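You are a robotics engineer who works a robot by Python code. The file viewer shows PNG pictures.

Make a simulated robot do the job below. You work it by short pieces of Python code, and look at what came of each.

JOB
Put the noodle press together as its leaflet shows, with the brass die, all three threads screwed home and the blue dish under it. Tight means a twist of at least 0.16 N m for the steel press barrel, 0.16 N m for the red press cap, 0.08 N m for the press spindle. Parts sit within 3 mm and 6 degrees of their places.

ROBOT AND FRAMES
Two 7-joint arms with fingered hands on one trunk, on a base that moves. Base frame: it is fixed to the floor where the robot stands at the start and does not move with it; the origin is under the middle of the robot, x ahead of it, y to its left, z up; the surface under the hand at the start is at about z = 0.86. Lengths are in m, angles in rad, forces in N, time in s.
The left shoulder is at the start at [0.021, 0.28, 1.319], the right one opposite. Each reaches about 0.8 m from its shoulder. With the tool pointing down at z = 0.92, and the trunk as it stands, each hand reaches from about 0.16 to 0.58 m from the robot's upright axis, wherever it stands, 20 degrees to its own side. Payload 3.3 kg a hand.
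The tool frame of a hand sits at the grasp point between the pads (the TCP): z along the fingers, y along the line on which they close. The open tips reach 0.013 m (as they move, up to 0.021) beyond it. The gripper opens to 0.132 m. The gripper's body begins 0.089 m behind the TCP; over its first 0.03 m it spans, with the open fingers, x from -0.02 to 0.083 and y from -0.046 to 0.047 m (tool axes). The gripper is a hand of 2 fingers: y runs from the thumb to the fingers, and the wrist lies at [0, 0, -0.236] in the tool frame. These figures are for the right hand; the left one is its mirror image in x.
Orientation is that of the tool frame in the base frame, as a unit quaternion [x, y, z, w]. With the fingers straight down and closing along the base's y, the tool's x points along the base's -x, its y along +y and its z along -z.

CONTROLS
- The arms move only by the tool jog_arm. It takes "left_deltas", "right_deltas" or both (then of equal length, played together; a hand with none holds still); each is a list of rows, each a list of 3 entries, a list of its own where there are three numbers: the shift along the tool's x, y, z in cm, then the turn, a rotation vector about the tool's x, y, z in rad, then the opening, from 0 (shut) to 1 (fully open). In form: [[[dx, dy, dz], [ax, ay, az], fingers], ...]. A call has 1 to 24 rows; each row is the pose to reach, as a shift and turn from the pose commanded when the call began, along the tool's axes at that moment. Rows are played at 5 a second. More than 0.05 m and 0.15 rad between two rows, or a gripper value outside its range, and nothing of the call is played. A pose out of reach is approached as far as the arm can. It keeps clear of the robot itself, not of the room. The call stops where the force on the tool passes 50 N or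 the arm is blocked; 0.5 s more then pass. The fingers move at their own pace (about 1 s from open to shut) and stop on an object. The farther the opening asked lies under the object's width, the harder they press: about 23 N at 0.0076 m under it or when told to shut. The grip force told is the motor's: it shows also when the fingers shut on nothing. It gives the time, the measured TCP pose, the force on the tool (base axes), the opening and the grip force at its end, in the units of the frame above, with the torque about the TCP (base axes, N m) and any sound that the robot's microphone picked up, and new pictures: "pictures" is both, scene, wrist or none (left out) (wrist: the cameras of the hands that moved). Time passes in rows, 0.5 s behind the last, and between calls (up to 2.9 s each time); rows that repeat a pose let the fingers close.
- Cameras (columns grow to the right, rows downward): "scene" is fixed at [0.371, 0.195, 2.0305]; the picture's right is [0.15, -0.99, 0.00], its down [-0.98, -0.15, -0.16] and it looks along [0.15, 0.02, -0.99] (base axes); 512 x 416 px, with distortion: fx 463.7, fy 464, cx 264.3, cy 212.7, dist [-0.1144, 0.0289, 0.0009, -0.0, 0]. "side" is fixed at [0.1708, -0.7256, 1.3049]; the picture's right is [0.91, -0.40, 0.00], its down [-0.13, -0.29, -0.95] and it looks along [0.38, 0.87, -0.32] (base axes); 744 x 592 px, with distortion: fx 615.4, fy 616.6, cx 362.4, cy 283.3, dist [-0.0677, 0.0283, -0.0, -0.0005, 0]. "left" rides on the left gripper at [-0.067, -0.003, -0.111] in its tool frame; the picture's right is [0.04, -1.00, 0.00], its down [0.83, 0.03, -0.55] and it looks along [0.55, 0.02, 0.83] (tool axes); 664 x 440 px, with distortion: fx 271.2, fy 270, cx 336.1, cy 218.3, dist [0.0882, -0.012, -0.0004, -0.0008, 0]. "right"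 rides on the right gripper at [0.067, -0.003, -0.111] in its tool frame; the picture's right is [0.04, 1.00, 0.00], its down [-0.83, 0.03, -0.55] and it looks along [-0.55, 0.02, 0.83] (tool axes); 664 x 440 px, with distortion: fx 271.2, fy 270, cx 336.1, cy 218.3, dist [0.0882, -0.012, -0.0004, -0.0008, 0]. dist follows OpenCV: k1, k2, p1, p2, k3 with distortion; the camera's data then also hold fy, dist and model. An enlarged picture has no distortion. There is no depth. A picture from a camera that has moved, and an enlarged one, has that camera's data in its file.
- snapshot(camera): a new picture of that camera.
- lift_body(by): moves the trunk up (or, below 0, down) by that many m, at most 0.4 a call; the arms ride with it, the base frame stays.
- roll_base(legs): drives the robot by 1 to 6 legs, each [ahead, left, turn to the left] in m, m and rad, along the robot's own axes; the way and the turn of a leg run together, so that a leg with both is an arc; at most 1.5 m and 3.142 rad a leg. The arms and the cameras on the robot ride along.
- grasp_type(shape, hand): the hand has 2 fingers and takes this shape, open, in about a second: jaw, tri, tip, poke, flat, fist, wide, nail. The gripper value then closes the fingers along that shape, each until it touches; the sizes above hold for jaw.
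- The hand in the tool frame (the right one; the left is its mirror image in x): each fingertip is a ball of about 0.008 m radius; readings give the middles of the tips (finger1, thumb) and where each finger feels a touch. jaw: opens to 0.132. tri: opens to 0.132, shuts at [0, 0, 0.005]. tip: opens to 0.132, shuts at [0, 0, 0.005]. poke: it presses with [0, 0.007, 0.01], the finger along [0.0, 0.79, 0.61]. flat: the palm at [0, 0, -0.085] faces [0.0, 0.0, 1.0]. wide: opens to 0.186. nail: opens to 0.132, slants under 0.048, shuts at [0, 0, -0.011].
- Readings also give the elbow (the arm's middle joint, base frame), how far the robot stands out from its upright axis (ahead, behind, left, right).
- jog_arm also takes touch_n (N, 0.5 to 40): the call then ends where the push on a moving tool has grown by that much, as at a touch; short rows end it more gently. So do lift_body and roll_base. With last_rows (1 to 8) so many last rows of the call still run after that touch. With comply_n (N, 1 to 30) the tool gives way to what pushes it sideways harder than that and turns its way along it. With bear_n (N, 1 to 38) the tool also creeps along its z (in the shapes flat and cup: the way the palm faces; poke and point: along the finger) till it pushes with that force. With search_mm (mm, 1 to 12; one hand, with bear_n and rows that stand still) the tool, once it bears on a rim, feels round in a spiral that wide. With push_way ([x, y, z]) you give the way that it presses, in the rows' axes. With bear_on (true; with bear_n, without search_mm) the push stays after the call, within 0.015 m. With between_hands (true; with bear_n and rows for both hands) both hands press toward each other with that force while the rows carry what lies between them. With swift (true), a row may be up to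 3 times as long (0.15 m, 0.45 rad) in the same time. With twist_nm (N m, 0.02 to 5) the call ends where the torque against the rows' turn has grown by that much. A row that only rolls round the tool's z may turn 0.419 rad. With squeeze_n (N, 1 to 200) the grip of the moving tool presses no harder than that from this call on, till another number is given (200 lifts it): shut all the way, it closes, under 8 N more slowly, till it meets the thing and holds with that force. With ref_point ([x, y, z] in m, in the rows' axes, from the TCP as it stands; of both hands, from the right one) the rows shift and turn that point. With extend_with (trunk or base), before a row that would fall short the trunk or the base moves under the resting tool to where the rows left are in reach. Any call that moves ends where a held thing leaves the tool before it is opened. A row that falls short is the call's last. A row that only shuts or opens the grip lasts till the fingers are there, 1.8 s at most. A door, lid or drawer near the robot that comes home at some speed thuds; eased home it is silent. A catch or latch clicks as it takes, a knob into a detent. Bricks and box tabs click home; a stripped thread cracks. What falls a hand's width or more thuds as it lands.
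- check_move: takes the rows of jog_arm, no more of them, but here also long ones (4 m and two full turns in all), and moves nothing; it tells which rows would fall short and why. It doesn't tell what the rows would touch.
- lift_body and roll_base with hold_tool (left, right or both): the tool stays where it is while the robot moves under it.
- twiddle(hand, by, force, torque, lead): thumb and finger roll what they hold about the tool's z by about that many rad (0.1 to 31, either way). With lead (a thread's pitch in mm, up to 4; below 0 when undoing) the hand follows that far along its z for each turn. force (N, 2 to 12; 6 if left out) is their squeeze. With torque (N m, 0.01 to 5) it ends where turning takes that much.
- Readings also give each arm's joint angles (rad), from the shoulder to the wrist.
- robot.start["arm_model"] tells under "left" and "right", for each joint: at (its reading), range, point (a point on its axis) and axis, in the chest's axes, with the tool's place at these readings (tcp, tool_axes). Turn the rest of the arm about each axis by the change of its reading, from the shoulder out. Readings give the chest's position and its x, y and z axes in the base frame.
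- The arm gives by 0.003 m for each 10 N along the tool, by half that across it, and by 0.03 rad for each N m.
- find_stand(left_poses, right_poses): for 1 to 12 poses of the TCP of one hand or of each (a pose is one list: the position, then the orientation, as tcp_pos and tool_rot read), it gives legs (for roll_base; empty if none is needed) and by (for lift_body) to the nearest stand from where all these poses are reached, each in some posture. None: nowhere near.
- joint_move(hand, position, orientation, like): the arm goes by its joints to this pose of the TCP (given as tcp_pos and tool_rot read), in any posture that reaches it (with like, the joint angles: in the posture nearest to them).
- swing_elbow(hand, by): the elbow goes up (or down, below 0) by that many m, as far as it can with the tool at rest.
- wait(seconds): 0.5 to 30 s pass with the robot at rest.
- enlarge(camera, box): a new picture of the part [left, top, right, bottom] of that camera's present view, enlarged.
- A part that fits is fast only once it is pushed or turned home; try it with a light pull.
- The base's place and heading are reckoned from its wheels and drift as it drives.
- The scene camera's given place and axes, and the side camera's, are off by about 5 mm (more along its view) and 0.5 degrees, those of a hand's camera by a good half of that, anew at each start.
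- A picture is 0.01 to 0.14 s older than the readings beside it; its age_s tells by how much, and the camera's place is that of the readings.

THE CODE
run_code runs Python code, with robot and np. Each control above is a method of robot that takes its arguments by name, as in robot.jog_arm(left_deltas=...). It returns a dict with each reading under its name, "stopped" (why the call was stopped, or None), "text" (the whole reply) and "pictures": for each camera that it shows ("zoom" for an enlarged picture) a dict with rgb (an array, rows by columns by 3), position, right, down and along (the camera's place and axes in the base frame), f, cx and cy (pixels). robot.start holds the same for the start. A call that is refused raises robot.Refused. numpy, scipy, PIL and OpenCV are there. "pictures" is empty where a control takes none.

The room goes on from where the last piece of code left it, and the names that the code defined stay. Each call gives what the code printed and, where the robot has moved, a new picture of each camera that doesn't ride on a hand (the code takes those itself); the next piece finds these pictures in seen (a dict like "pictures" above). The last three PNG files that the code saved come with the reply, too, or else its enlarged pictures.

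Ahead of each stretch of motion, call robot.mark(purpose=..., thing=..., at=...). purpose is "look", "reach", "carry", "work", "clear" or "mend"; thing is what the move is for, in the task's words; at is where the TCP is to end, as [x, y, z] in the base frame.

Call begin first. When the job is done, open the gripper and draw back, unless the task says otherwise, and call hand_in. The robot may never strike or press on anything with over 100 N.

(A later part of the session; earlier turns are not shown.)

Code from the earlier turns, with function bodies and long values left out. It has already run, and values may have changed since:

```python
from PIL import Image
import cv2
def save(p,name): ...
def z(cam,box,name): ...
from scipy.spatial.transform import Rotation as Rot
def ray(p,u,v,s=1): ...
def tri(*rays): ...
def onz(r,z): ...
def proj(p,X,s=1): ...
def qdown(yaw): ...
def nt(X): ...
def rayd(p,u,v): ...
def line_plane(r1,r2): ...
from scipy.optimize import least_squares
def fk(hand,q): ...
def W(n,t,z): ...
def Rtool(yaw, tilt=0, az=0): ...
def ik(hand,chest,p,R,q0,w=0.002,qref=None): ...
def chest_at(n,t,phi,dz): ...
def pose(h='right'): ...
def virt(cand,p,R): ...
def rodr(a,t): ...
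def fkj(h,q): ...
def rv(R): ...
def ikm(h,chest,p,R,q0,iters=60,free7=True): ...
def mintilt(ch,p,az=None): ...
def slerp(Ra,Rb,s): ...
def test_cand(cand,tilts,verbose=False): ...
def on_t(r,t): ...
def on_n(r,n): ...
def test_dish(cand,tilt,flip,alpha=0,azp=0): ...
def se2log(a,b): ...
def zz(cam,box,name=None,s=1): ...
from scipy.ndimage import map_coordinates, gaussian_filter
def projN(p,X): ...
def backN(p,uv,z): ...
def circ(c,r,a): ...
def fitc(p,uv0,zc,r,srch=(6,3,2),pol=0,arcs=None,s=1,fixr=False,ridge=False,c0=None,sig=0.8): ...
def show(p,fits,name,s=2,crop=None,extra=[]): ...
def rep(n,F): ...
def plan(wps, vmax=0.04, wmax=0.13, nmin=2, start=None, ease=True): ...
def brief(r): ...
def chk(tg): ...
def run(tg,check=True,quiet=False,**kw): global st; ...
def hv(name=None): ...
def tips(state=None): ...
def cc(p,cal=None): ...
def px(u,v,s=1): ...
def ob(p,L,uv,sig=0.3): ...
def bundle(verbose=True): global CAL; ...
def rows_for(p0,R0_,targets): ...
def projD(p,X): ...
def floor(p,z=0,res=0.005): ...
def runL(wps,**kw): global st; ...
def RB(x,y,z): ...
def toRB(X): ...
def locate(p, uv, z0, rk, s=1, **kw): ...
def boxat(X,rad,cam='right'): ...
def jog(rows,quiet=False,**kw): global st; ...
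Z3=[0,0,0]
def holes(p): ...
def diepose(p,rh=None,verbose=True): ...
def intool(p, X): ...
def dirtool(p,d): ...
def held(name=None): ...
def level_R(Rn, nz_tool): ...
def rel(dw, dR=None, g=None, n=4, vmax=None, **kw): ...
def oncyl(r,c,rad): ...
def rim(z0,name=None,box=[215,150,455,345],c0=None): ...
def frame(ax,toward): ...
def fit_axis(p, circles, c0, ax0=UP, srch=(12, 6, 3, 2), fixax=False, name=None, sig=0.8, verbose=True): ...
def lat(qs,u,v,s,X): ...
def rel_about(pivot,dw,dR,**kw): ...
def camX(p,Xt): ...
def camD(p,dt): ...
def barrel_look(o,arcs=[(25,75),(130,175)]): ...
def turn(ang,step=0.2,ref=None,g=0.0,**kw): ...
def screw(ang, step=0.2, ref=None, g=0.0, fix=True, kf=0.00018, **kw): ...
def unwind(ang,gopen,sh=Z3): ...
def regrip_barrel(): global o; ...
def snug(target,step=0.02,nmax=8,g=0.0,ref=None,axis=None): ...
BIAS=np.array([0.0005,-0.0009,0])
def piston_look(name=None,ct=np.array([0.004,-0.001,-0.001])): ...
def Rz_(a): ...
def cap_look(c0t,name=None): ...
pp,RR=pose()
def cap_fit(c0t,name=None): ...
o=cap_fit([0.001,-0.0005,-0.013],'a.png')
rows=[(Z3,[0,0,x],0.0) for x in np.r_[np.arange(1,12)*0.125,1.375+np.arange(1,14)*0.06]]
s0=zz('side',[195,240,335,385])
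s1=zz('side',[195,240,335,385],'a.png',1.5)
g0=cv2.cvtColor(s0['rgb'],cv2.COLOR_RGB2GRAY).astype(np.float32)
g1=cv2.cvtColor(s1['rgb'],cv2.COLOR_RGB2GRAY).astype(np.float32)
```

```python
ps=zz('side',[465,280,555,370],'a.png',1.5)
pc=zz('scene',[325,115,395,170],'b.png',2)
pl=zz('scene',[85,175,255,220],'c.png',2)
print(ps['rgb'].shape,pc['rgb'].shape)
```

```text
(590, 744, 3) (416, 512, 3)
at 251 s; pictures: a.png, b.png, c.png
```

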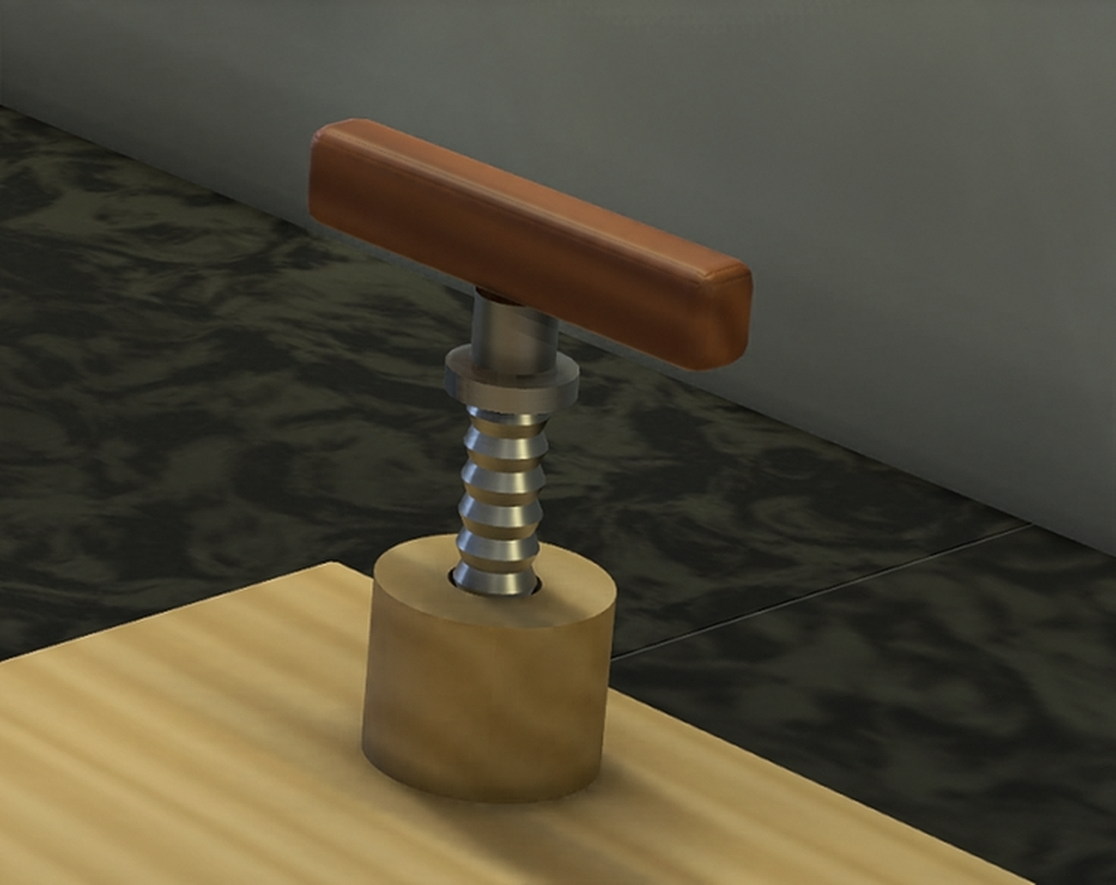

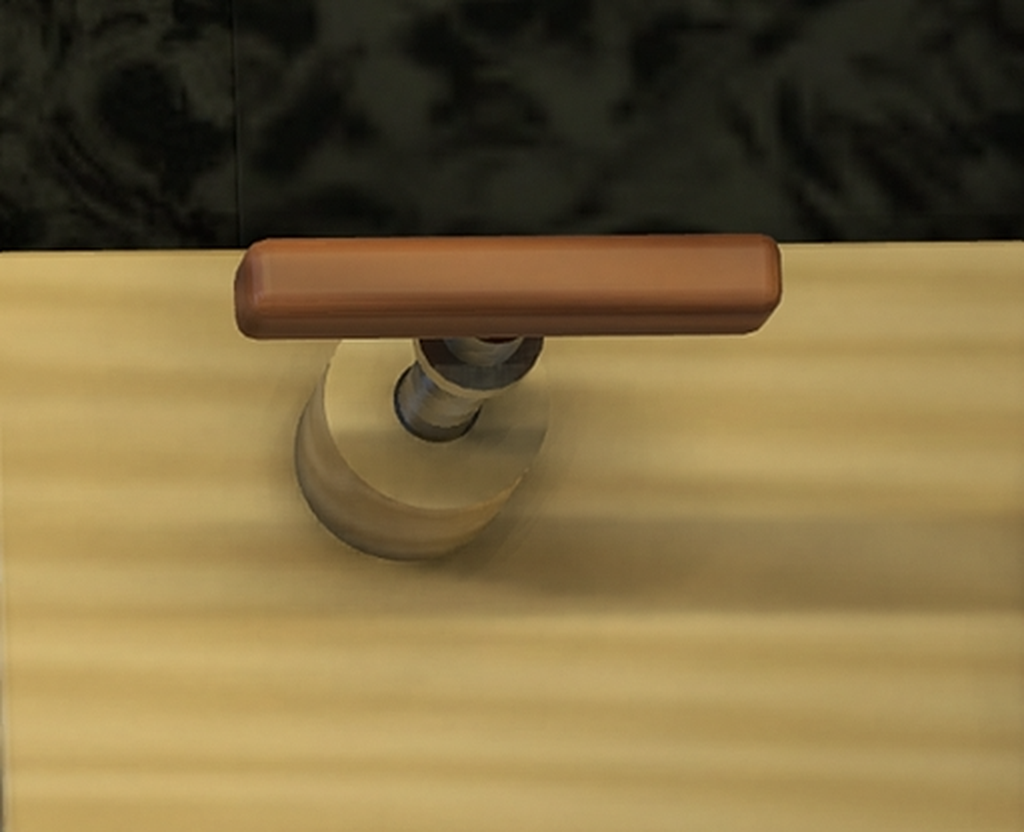

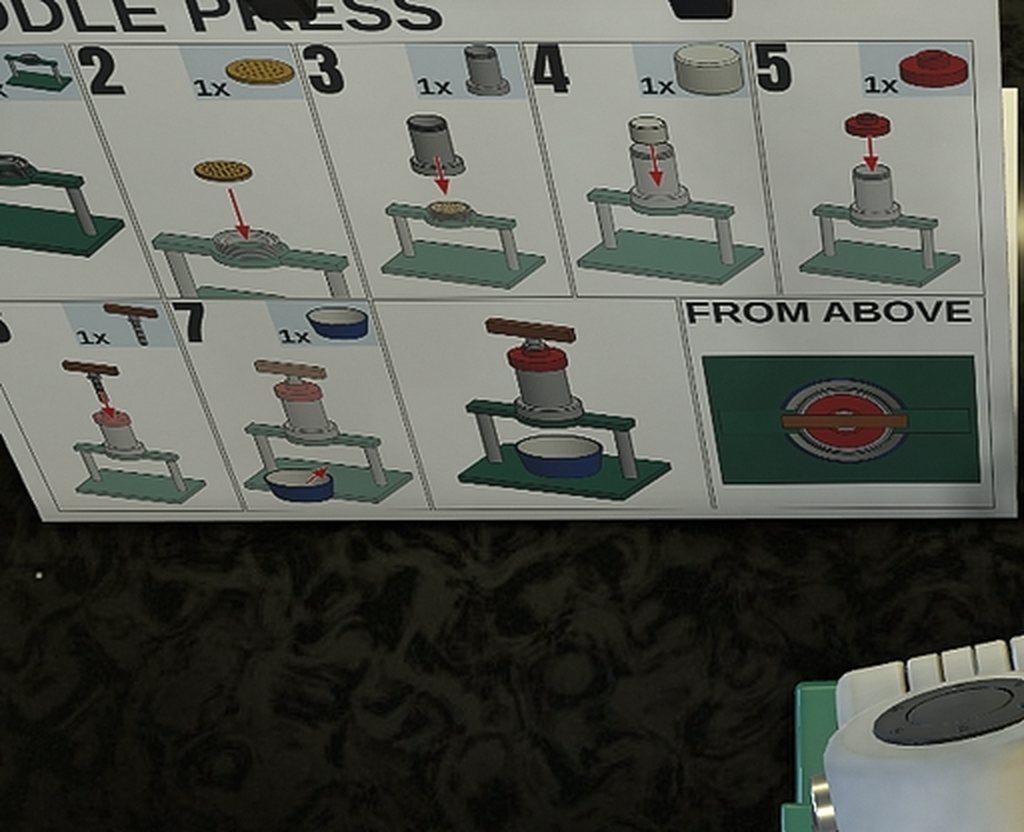

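```python
from scipy.spatial import ConvexHull
def brown_contour(p,seed,thr=None):
    im=gaussian_filter(p['rgb'].astype(float),(0.6,0.6,0)); R_,G_,B_=im[...,0],im[...,1],im[...,2]
    m=((R_+3)/(G_+3)>(thr or 1.32))&(R_>25)
    m=cv2.morphologyEx(m.astype(np.uint8),cv2.MORPH_OPEN,np.ones((3,3),np.uint8))
    n,lab=cv2.connectedComponents(m); m=(lab==lab[seed[1],seed[0]]).astype(np.uint8)
    cs,_=cv2.findContours(m,cv2.RETR_EXTERNAL,cv2.CHAIN_APPROX_NONE); c=max(cs,key=len)[:,0].astype(float)
    return c
_u=np.random.RandomState(0).randn(160,3); _u/=np.linalg.norm(_u,axis=1)[:,None]
def box_sd(q,pts,c,R,dims,rr):
    # signed pixel distance of pts from the outline of a rounded box
    cor=np.array([[a,b,d] for a in(-1,1) for b in(-1,1) for d in(-1,1)])*(np.array(dims)/2-rr)@R.T+c
    uv=projN(q,cor); dep=(cor-q['position'])@q['along']; rad=q['f']*rr/dep
    a=np.linspace(0,2*np.pi,360,endpoint=False); D=np.c_[np.cos(a),np.sin(a)]
    # support function, with the perspective stretch of each corner ball
    ax=(uv-np.array([q['cx'],q['cy']]))/q['f']; sup=(uv@D.T+rad[:,None]*np.sqrt(1+(ax@D.T)**2)).max(0)
    H=ConvexHull(uv); eq=H.equations[:,:2]; sup2=(uv@eq.T+rad[:,None]*np.sqrt(1+(ax@eq.T)**2)).max(0)
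    return np.c_[pts@D.T-sup,pts@eq.T-sup2].max(1)
qs,qc=cc(ps),cc(pc)
c1=brown_contour(ps,(350,160)); c2=brown_contour(pc,(250,140))
def Rh(x): return Rz_(x[0])@Rot.from_rotvec([x[1],x[2],0]).as_matrix()
def Rh(yaw,a=0,b=0): return Rot.from_rotvec([a,b,0]).as_matrix()@Rot.from_rotvec([0,0,yaw]).as_matrix()
f=lambda x:np.r_[box_sd(qs,c1,x[:3],Rh(x[3]),x[4:7],x[7])+0.5,box_sd(qc,c2,x[:3],Rh(x[3]),x[4:7],x[7])+0.5]
so=least_squares(f,[0.767,0.0277,0.963,np.radians(100.4),0.09,0.016,0.018,0.004],loss='cauchy',f_scale=1,x_scale=[1e-3]*3+[.01]+[1e-3]*4)
x=so.x; print(x,np.degrees(x[3]),np.median(np.abs(so.fun)),nt(x[:3]))
HS=x.copy()
Fh=fitc(qs,None,0.898,0.02,c0=[0.767,0.0277,0.898],srch=(8,4,2),arcs=[(0,40),(95,360)]); print(Fh['c'],Fh['r'])
for nm,(u,v) in dict(collar_top=(512,365),collar_bot=(512,393),holder=(494,580),r1=(508,414),r6=(496,588)).items(): print(nm,lat(qs,u,v,1.5,x[:3])[0])
im=cv2.resize(ps['rgb'],None,fx=1.5,fy=1.5)
for u,v in c1: cv2.circle(im,(int((u+.5)*1.5),int((v+.5)*1.5)),0,(0,255,255),-1)
Image.fromarray(im).save('a.png')
```

```text
[0.7672 0.0277 0.9609 1.74   0.0894 0.0143 0.0175 0.0042] 99.69505320153287 0.3346394589490238 [ 0.7596 -0.1112  0.9609]
[0.7701 0.0318 0.898 ] 0.02007964079343489
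collar_top [0.7671 0.0279 0.9389]
collar_bot [0.7674 0.0277 0.9339]
holder [0.767  0.0279 0.9   ]
r1 [0.7671 0.0279 0.9301]
r6 [0.7673 0.0277 0.8986]
at 251 s; pictures: a.png
```

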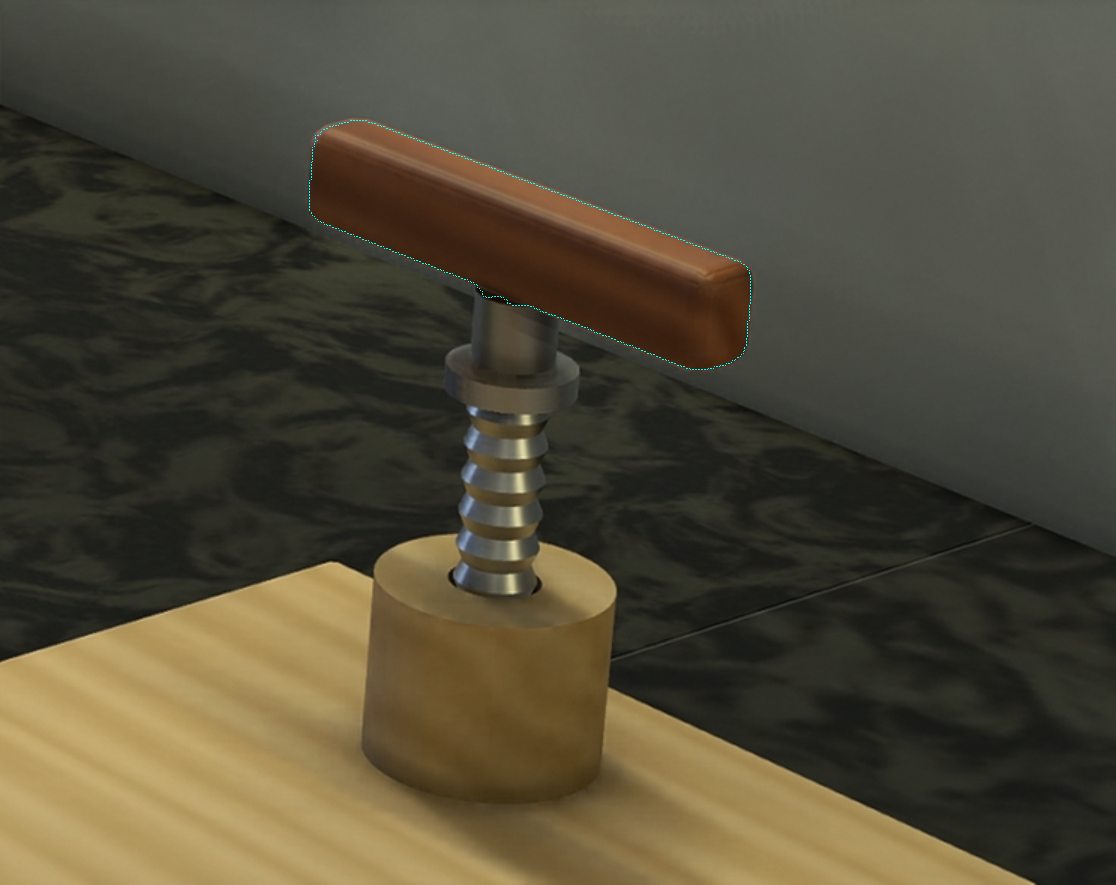

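```python
HC=HS[:3].copy(); azh=np.degrees(HS[3])-90
CAPTOP=np.array([0.407,0.2272,1.0892])
print(Rtool(10,20,10))
```

```text
[[ 0.3424  0.544  -0.766 ]
 [ 0.222  -0.8391 -0.4967]
 [-0.9129 -0.     -0.4081]]
at 251 s; pictures: none, as the robot has not moved
```

```python
d2r=np.radians
def RT(yaw,tilt,az=None): return Rtool(d2r(yaw),d2r(tilt),d2r(yaw if az is None else az))
def chk2(tg):
    p0,R0=pose(); r=robot.check_move(right_deltas=rows_for(p0,R0,tg)); return r.get('right hand would fall short'),r
p0,R0=pose()
for tilt in (12,16,20,24,28):
    Rg=RT(azh,tilt); g=HC-0.005*Rg[:,2]
    tg=[(p0+[0,0,0.04],R0,.7),(W(0.58,-0.03,1.10),RT(azh,tilt*0.7),.8),(g-0.05*Rg[:,2],Rg,.85),(g,Rg,.85),(g+[0,0,0.025],Rg,0),(g+[0,0,0.045],Rg,0),(W(0.68,-0.07,1.10),Rg,0),(W(0.55,0.03,1.2),RT(50,tilt),0),(CAPTOP+[0,0,0.11],RT(90,tilt),0),(CAPTOP+[0,0,0.085],RT(90,tilt),0)]+[(CAPTOP+[0,0,0.085],RT(y,tilt),0) for y in (60,30,0,-30,-60)]
    s,r=chk2(tg); print(tilt,s)
print(r['text'])
```

```text
12 row 3, 4, 5, 6 (row 3: joint 3 at its end (1 is at the shoulder); short by 0.011 m and 0.0 rad; another posture of the arm reaches the last pose; with extend_with the robot looks for a place from which the rows are in reach)
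16 row 4, 15 (row 4: joint 3 at its end (1 is at the shoulder); short by 0.009 m and 0.0 rad; another posture of the arm reaches the last pose; with extend_with the robot looks for a place from which the rows are in reach)
20 row 15 (row 15: joint 3, 5 at its end (1 is at the shoulder); short by 0.002 m and 0.332 rad; the last pose is in reach with the trunk moved by 0.05 m; with extend_with the robot looks for a place from which the rows are in reach)
24 row 15 (row 15: joint 3, 5 at its end (1 is at the shoulder); short by 0.001 m and 0.454 rad; the last pose is in reach with the trunk moved by 0.1 m; with extend_with the robot looks for a place from which the rows are in reach)
28 row 15 (row 15: joint 3, 5 at its end (1 is at the shoulder); short by 0.001 m and 0.541 rad; the last pose is in reach with the trunk moved by 0.1 m; with extend_with the robot looks for a place from which the rows are in reach)
right hand would fall short: row 15 (row 15: joint 3, 5 at its end (1 is at the shoulder); short by 0.001 m and 0.541 rad; the last pose is in reach with the trunk moved by 0.1 m; with extend_with the robot looks for a place from which the rows are in reach)
right fingertips at the last pose, as now bent (base frame): [[0.437, 0.242, 1.169], [0.376, 0.208, 1.17]]
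at 251 s; pictures: scene, side
```

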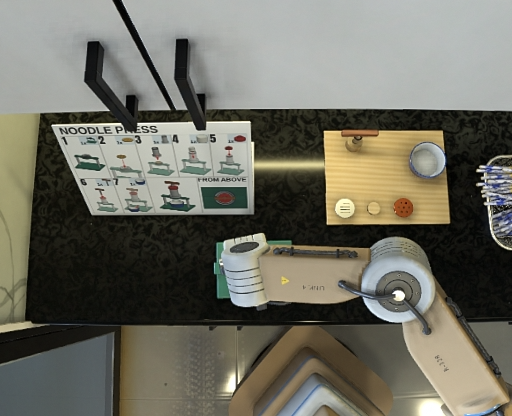

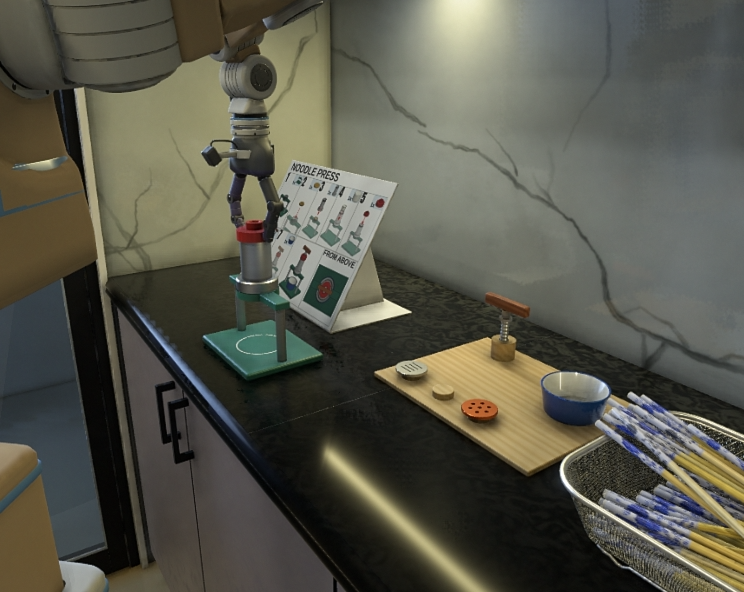

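```python
TL=22
Rg=RT(azh,TL); gS=HC-0.0048*Rg[:,2]
robot.mark(purpose='clear',thing='red press cap',at=list(map(float,p0+[0,0,0.04])))
r=jog([(Z3,Z3,0.6)],quiet=True)
p0,R0=pose()
pre=gS-0.045*Rg[:,2]
robot.mark(purpose='reach',thing='press spindle',at=list(map(float,gS)))
tg=plan([(p0+[0,0,0.035],R0,0.65),(W(0.49,0.07,1.125),RT(18,5),0.72),(W(0.62,-0.06,1.08),RT(12,17),0.84),(pre,Rg,0.86)],vmax=0.04)
print(len(tg)); r=run(tg)
h=hv('a.png'); ps2=zz('side',[440,240,560,370],'b.png',1.5)
```

```text
14
t 255.2 stopped: None | tcp [0.7477 0.0218 1.0066] nt [ 0.7394 -0.1135] z-axis [ 0.3713  0.0587 -0.9266] yaw 9.6
   F [0.3, -0.2, 0.3] M [0.01, -0.03, 0.02] w 0.1129 grip 0.0 q [1.662, 0.942, -2.154, 0.909, -0.941, 0.042, 0.925] elbow [ 0.4592 -0.2184  1.3547]
    right_fingertips: [[0.0001, 0.064, 0.0051], [-0.0008, -0.065, 0.0045]]
    right joints allow a turn about the tool's z of: [2.443, -4.014]
at 255 s; pictures: scene, side, a.png, b.png
```

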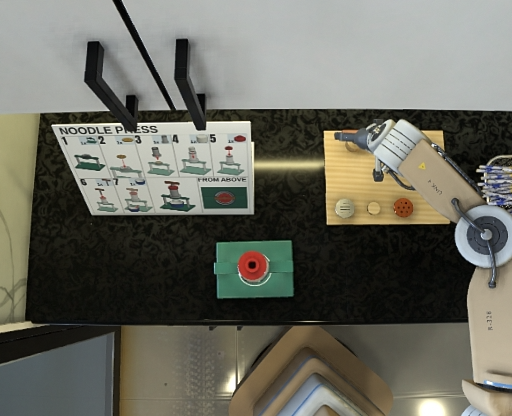

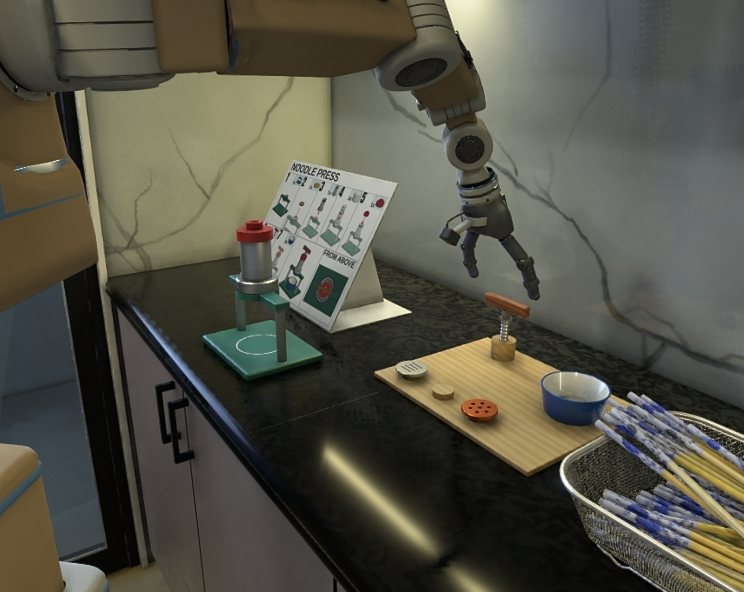

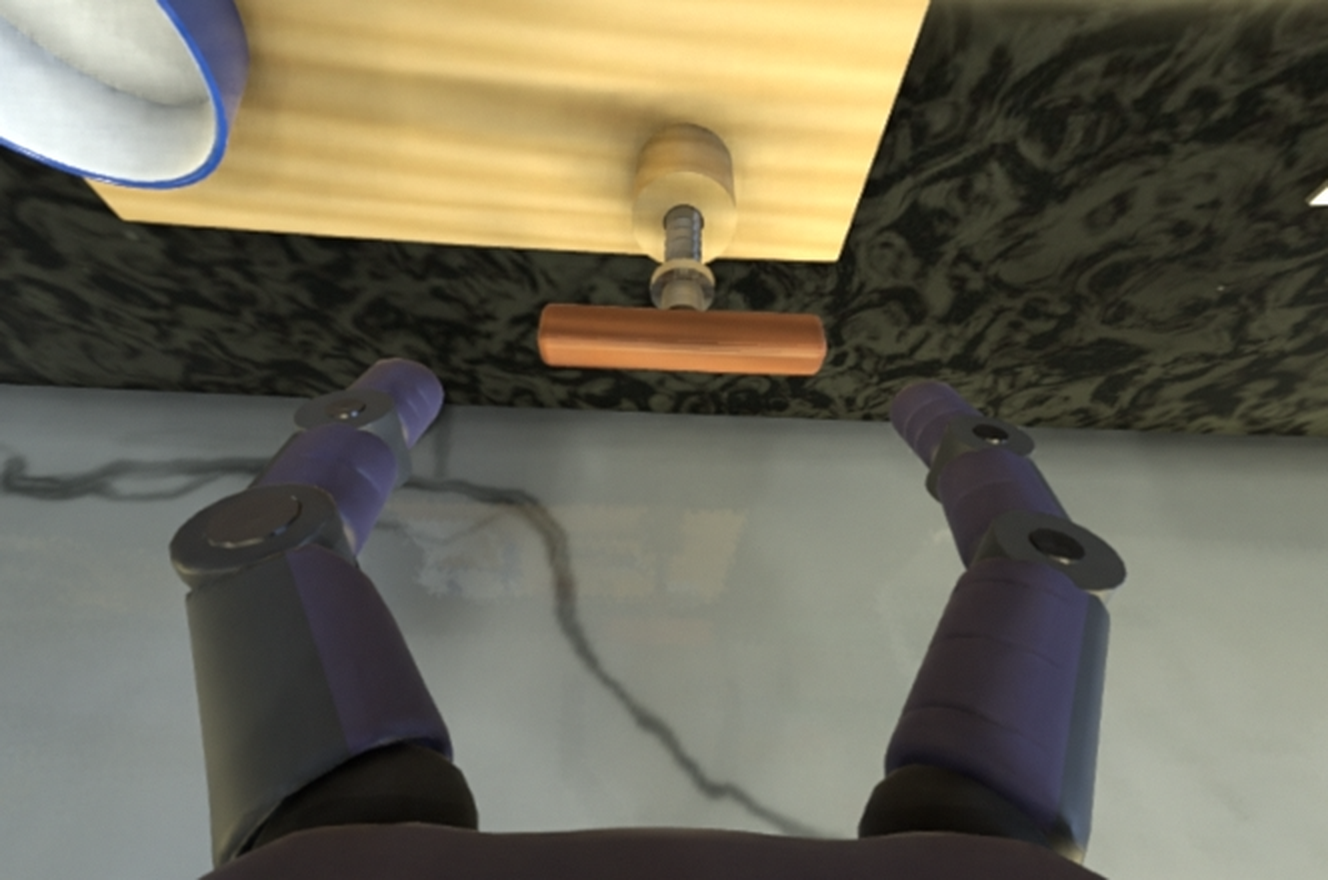

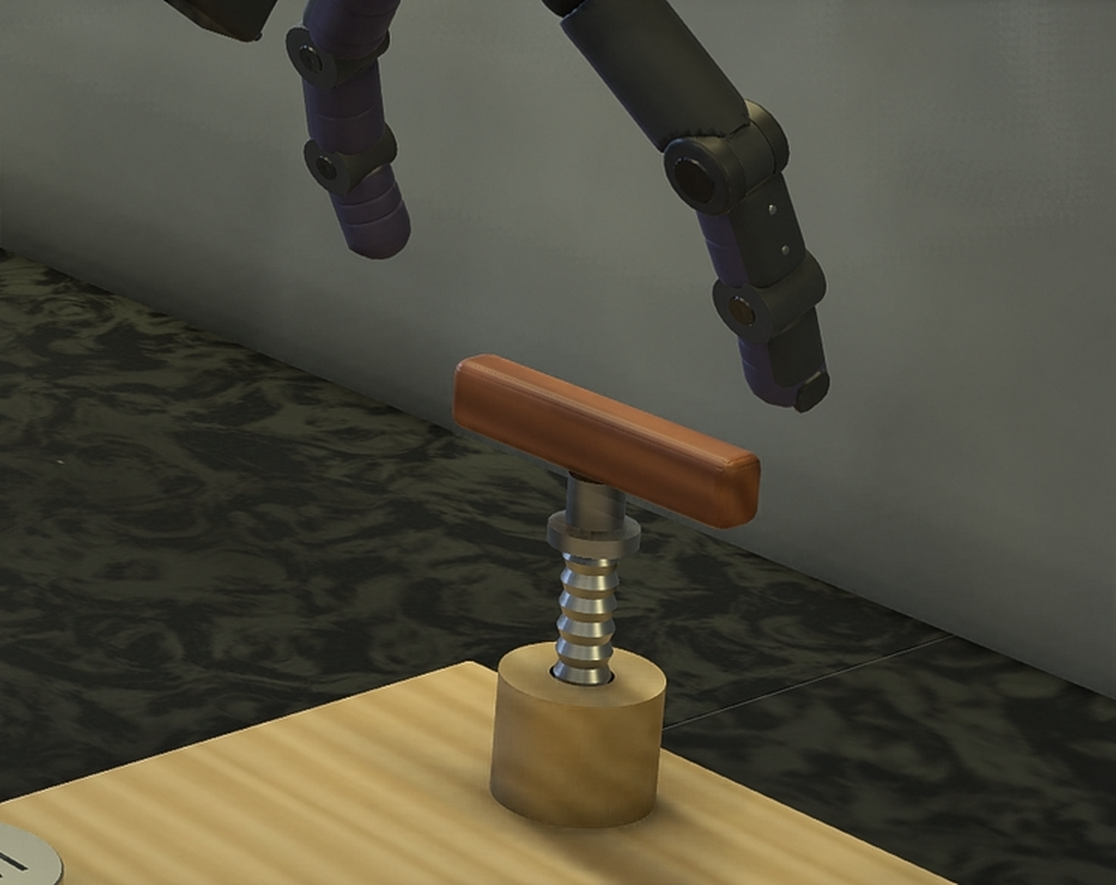

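```python
def handle_fit(hz,c0,yaw0,seed=None,name=None,thr=1.32,tilt0=(0,0),free_tilt=False,dims=None):
    q=cc(hz); dims=HS[4:7] if dims is None else dims
    if seed is None: seed=projN(q,c0+0.02*np.array([np.cos(yaw0),np.sin(yaw0),0]))[0].astype(int)
    c=brown_contour(hz,seed,thr)
    f=lambda x:box_sd(q,c,x[:3],Rh(x[3],*tilt0),dims,HS[7])+0.5
    so=least_squares(f,np.r_[c0,yaw0],loss='cauchy',f_scale=1,x_scale=[1e-3]*3+[.01]); x=so.x
    out=dict(c=x[:3],yaw=x[3],res=np.median(np.abs(so.fun)))
    if hz['cam']=='right': out['ct']=intool(hz,x[:3])-BIAS; out['dt']=dirtool(hz,Rh(x[3])[:,0])
    if name:
        im=cv2.resize(hz['rgb'],None,fx=2,fy=2)
        for (u,v),e in zip(c,so.fun): cv2.circle(im,(int((u+.5)*2),int((v+.5)*2)),0,(0,255,255) if abs(e)<1.5 else (255,0,255),-1)
        Image.fromarray(im).save(name)
    print(out,np.degrees(x[3])); return out
hz=zz('right',[250,110,430,230])
oh=handle_fit(hz,HC,HS[3],name='a.png')
pcap=zz('scene',[222,238,286,292],'b.png',2); scap=zz('side',[225,205,285,255],'c.png',1.5)
```

```text
{'c': array([0.7669, 0.0276, 0.962 ]), 'yaw': np.float64(1.7434208859014027), 'res': np.float64(0.504596024479838), 'ct': array([-0.0031,  0.0035,  0.0499]), 'dt': array([ 0.0022,  1.    , -0.0049])} 99.89065867710941
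at 255 s; pictures: a.png, b.png, c.png
```

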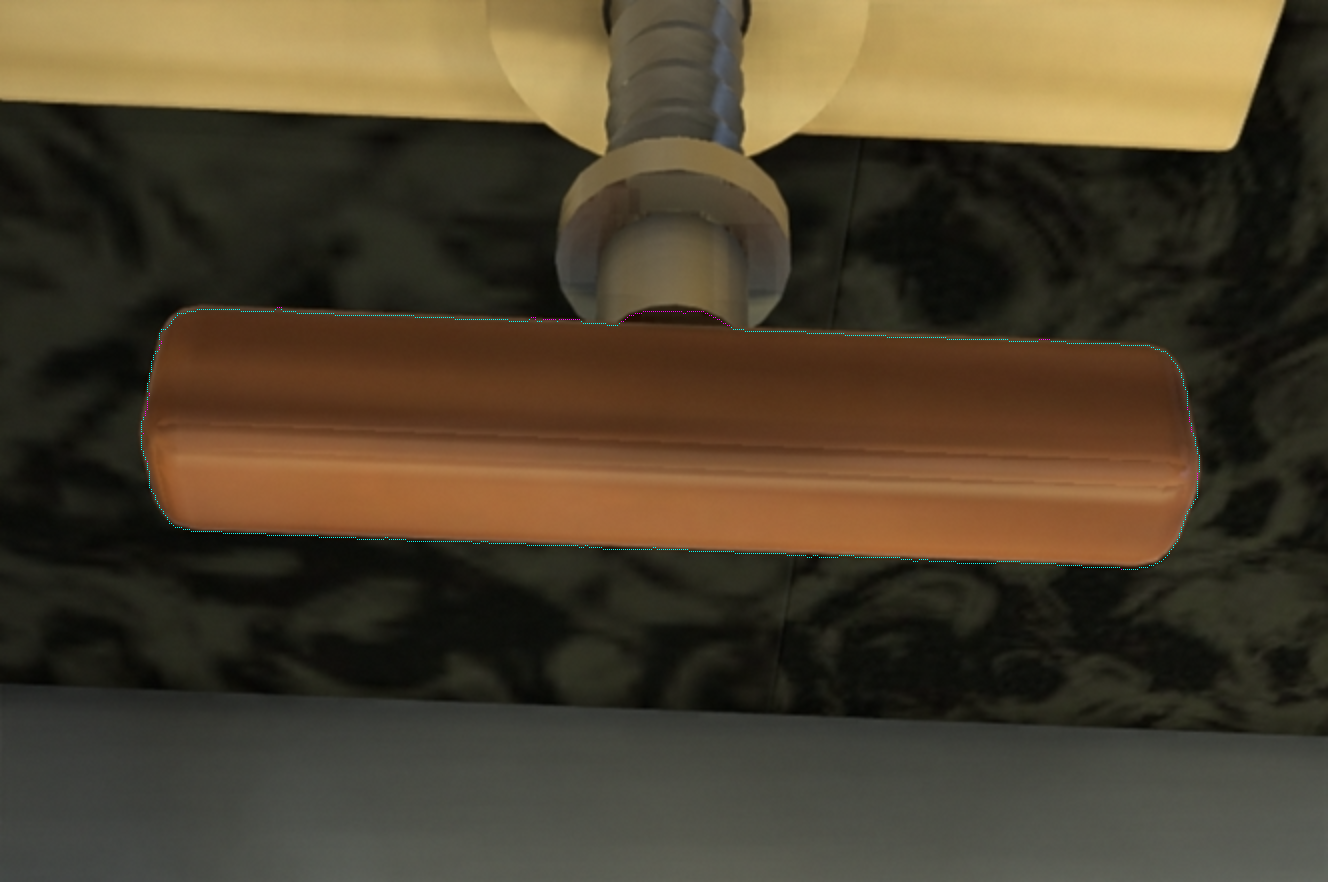

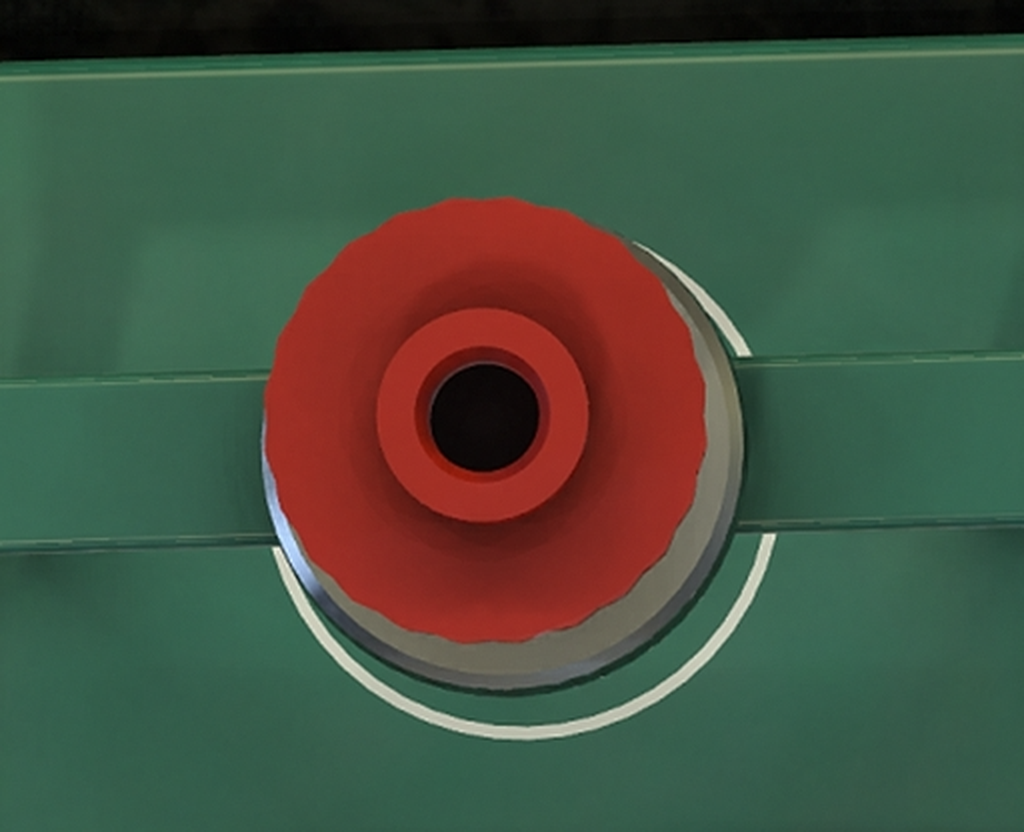

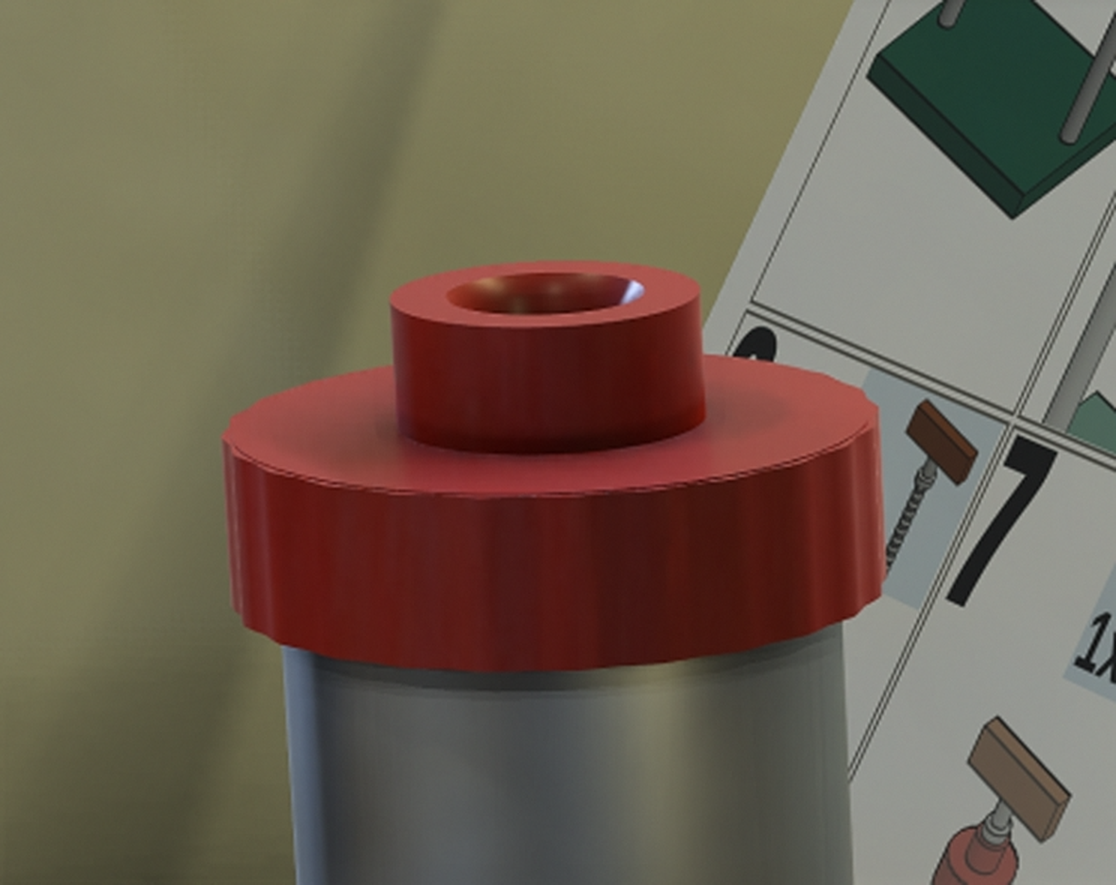

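```python
print(tri([ray(cc(pcap),483,414,2),ray(cc(scap),545.5,293,1.5)]) if True else None)
pp,RR=pose()
dt=oh['ct']-np.array([0,-0.0003,0.0048])
tg=plan([(pp+RR@np.array([dt[0],dt[1],dt[2]*0.55]),RR,0.84),(pp+RR@dt,RR,0.80)],vmax=0.014)
r=run(tg)
hz=zz('right',[200,130,470,280])
oh=handle_fit(hz,HC,HS[3],name='a.png'); ps2=zz('side',[465,280,555,370],'b.png',1.5)
```

```text
Traceback (most recent call last):
  File "code110", line 1, in <module>
    print(tri([ray(cc(pcap),483,414,2),ray(cc(scap),545.5,293,1.5)]) if True else None)
          ~~~^^^^^^^^^^^^^^^^^^^^^^^^^^^^^^^^^^^^^^^^^^^^^^^^^^^^^^^
  File "code6", line 9, in tri
    M=np.eye(3)-np.outer(d,d);A+=M;b+=M@o
      ~~~~~~~~~^~~~~~~~~~~~~~
ValueError: operands could not be broadcast together with shapes (3,3) (6,6)
at 255 s; pictures: none, as the robot has not moved
```

```python
print(tri(ray(cc(pcap),483,414,2),ray(cc(scap),545.5,293,1.5)))
pp,RR=pose()
dt=oh['ct']-np.array([0,-0.0003,0.0048])
tg=plan([(pp+RR@np.array([dt[0],dt[1],dt[2]*0.55]),RR,0.84),(pp+RR@dt,RR,0.80)],vmax=0.014)
r=run(tg)
hz=zz('right',[200,130,470,280])
oh=handle_fit(hz,HC,HS[3],name='a.png'); ps2=zz('side',[465,280,555,370],'b.png',1.5)
```

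```text
(array([0.4088, 0.2283, 1.0889]), [0.08, 0.08])
t 257.6 stopped: None | tcp [0.7674 0.0307 0.9668] nt [ 0.7603 -0.1083] z-axis [ 0.3732  0.0589 -0.9259] yaw 9.6
   F [1.0, -0.5, -0.7] M [-0.02, -0.02, -0.02] w 0.1038 grip 0.1 q [1.452, 0.756, -2.185, 0.51, -0.815, 0.253, 0.887] elbow [ 0.4492 -0.1671  1.3086]
    right_fingertips: [[-0.0003, 0.0607, 0.0051], [0.0, -0.0614, 0.0054]]
    right joints allow a turn about the tool's z of: [2.269, -4.189]
{'c': array([0.7686, 0.0291, 0.9626]), 'yaw': np.float64(1.7423439486941892), 'res': np.float64(0.4832869656602554), 'ct': array([ 0.0011, -0.0023,  0.0038]), 'dt': array([ 0.0015,  1.    , -0.0044])} 99.82895472033549
at 258 s; pictures: scene, side, a.png, b.png
```

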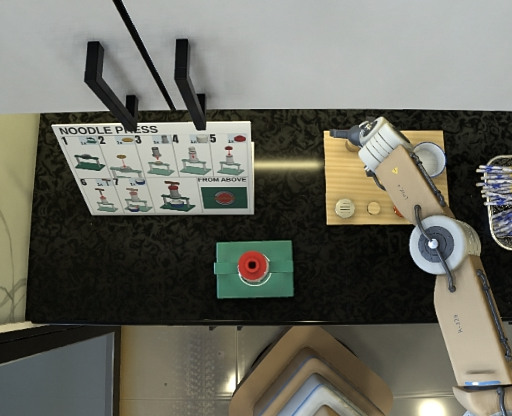

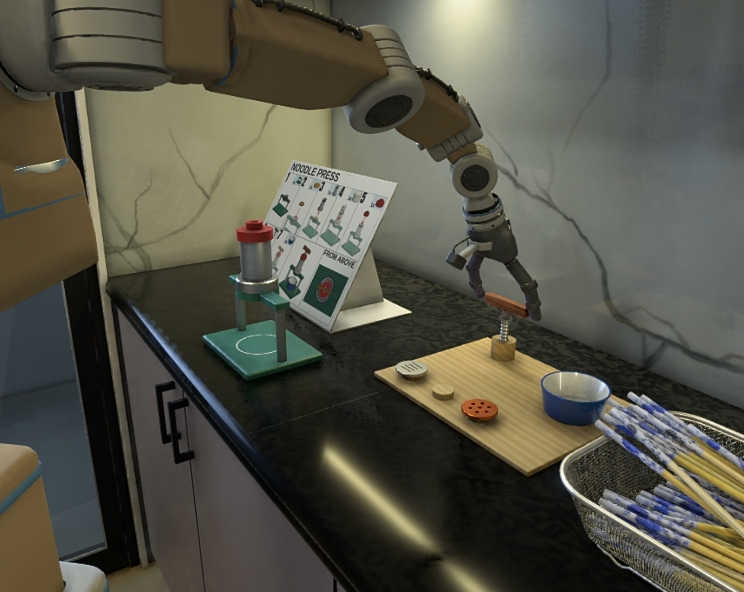

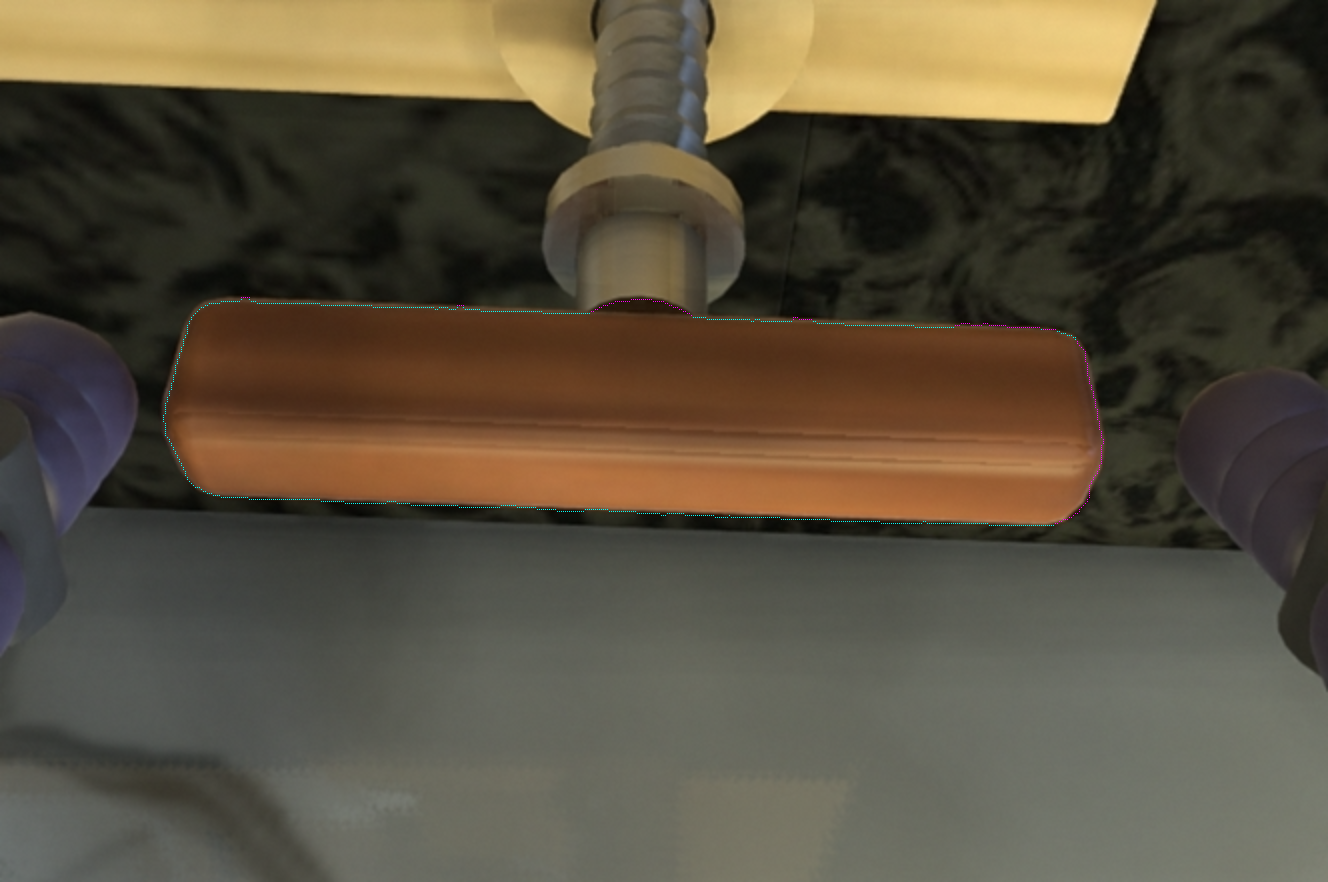

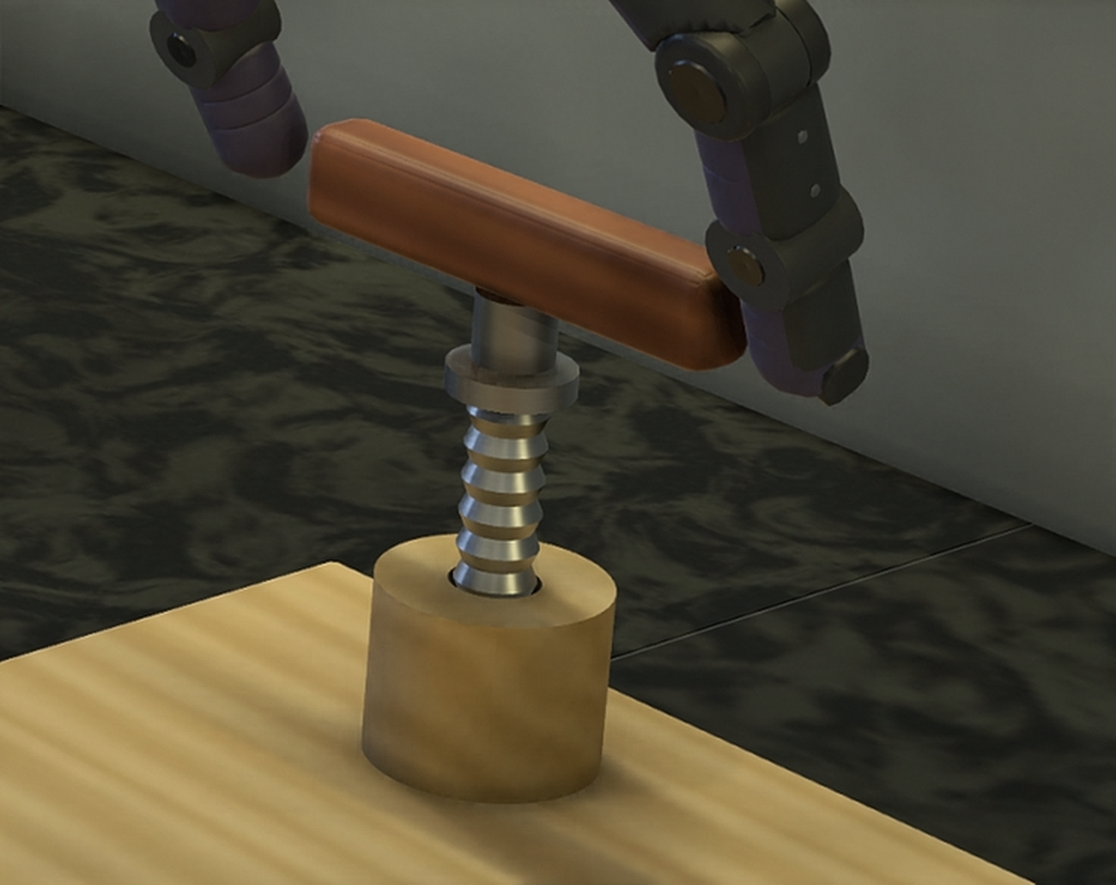

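```python
sh=np.array([0.09,-0.19,-0.04])
r=jog([(sh,Z3,0.76),(sh,Z3,0.0),(sh,Z3,0.0),(sh,Z3,0.0)],squeeze_n=12)
hz=zz('right',[200,130,470,280])
oh=handle_fit(hz,HC,HS[3],name='a.png'); ps2=zz('side',[465,280,555,370],'b.png',1.5)
```

```text
t 259.3 stopped: None | tcp [0.7653 0.0292 0.9668] nt [ 0.758  -0.1094] z-axis [ 0.3729  0.0612 -0.9259] yaw 9.7
   F [0.7, 0.0, -0.1] M [-0.02, -0.02, 0.0] w 0.0831 grip 11.8 q [1.464, 0.784, -2.169, 0.56, -0.82, 0.218, 0.885] elbow [ 0.4565 -0.1714  1.3131]
    right_mean force: [-0.07, 0.39, -0.03]
    right_fingertips: [[-0.0001, 0.049, 0.0052], [0.0004, -0.0524, 0.0051]]
    right_touch: [[0.0001, 0.0444, 0.005], [0.0, -0.0466, 0.0042]]
    right joints allow a turn about the tool's z of: [2.443, -4.189]
{'c': array([0.7679, 0.0263, 0.9634]), 'yaw': np.float64(1.7323476640797715), 'res': np.float64(0.7403095783276683), 'ct': array([-0.0014, -0.0013,  0.0053]), 'dt': array([-0.0079,  1.    , -0.0001])} 99.25620980111779
at 259 s; pictures: scene, side, a.png, b.png
```

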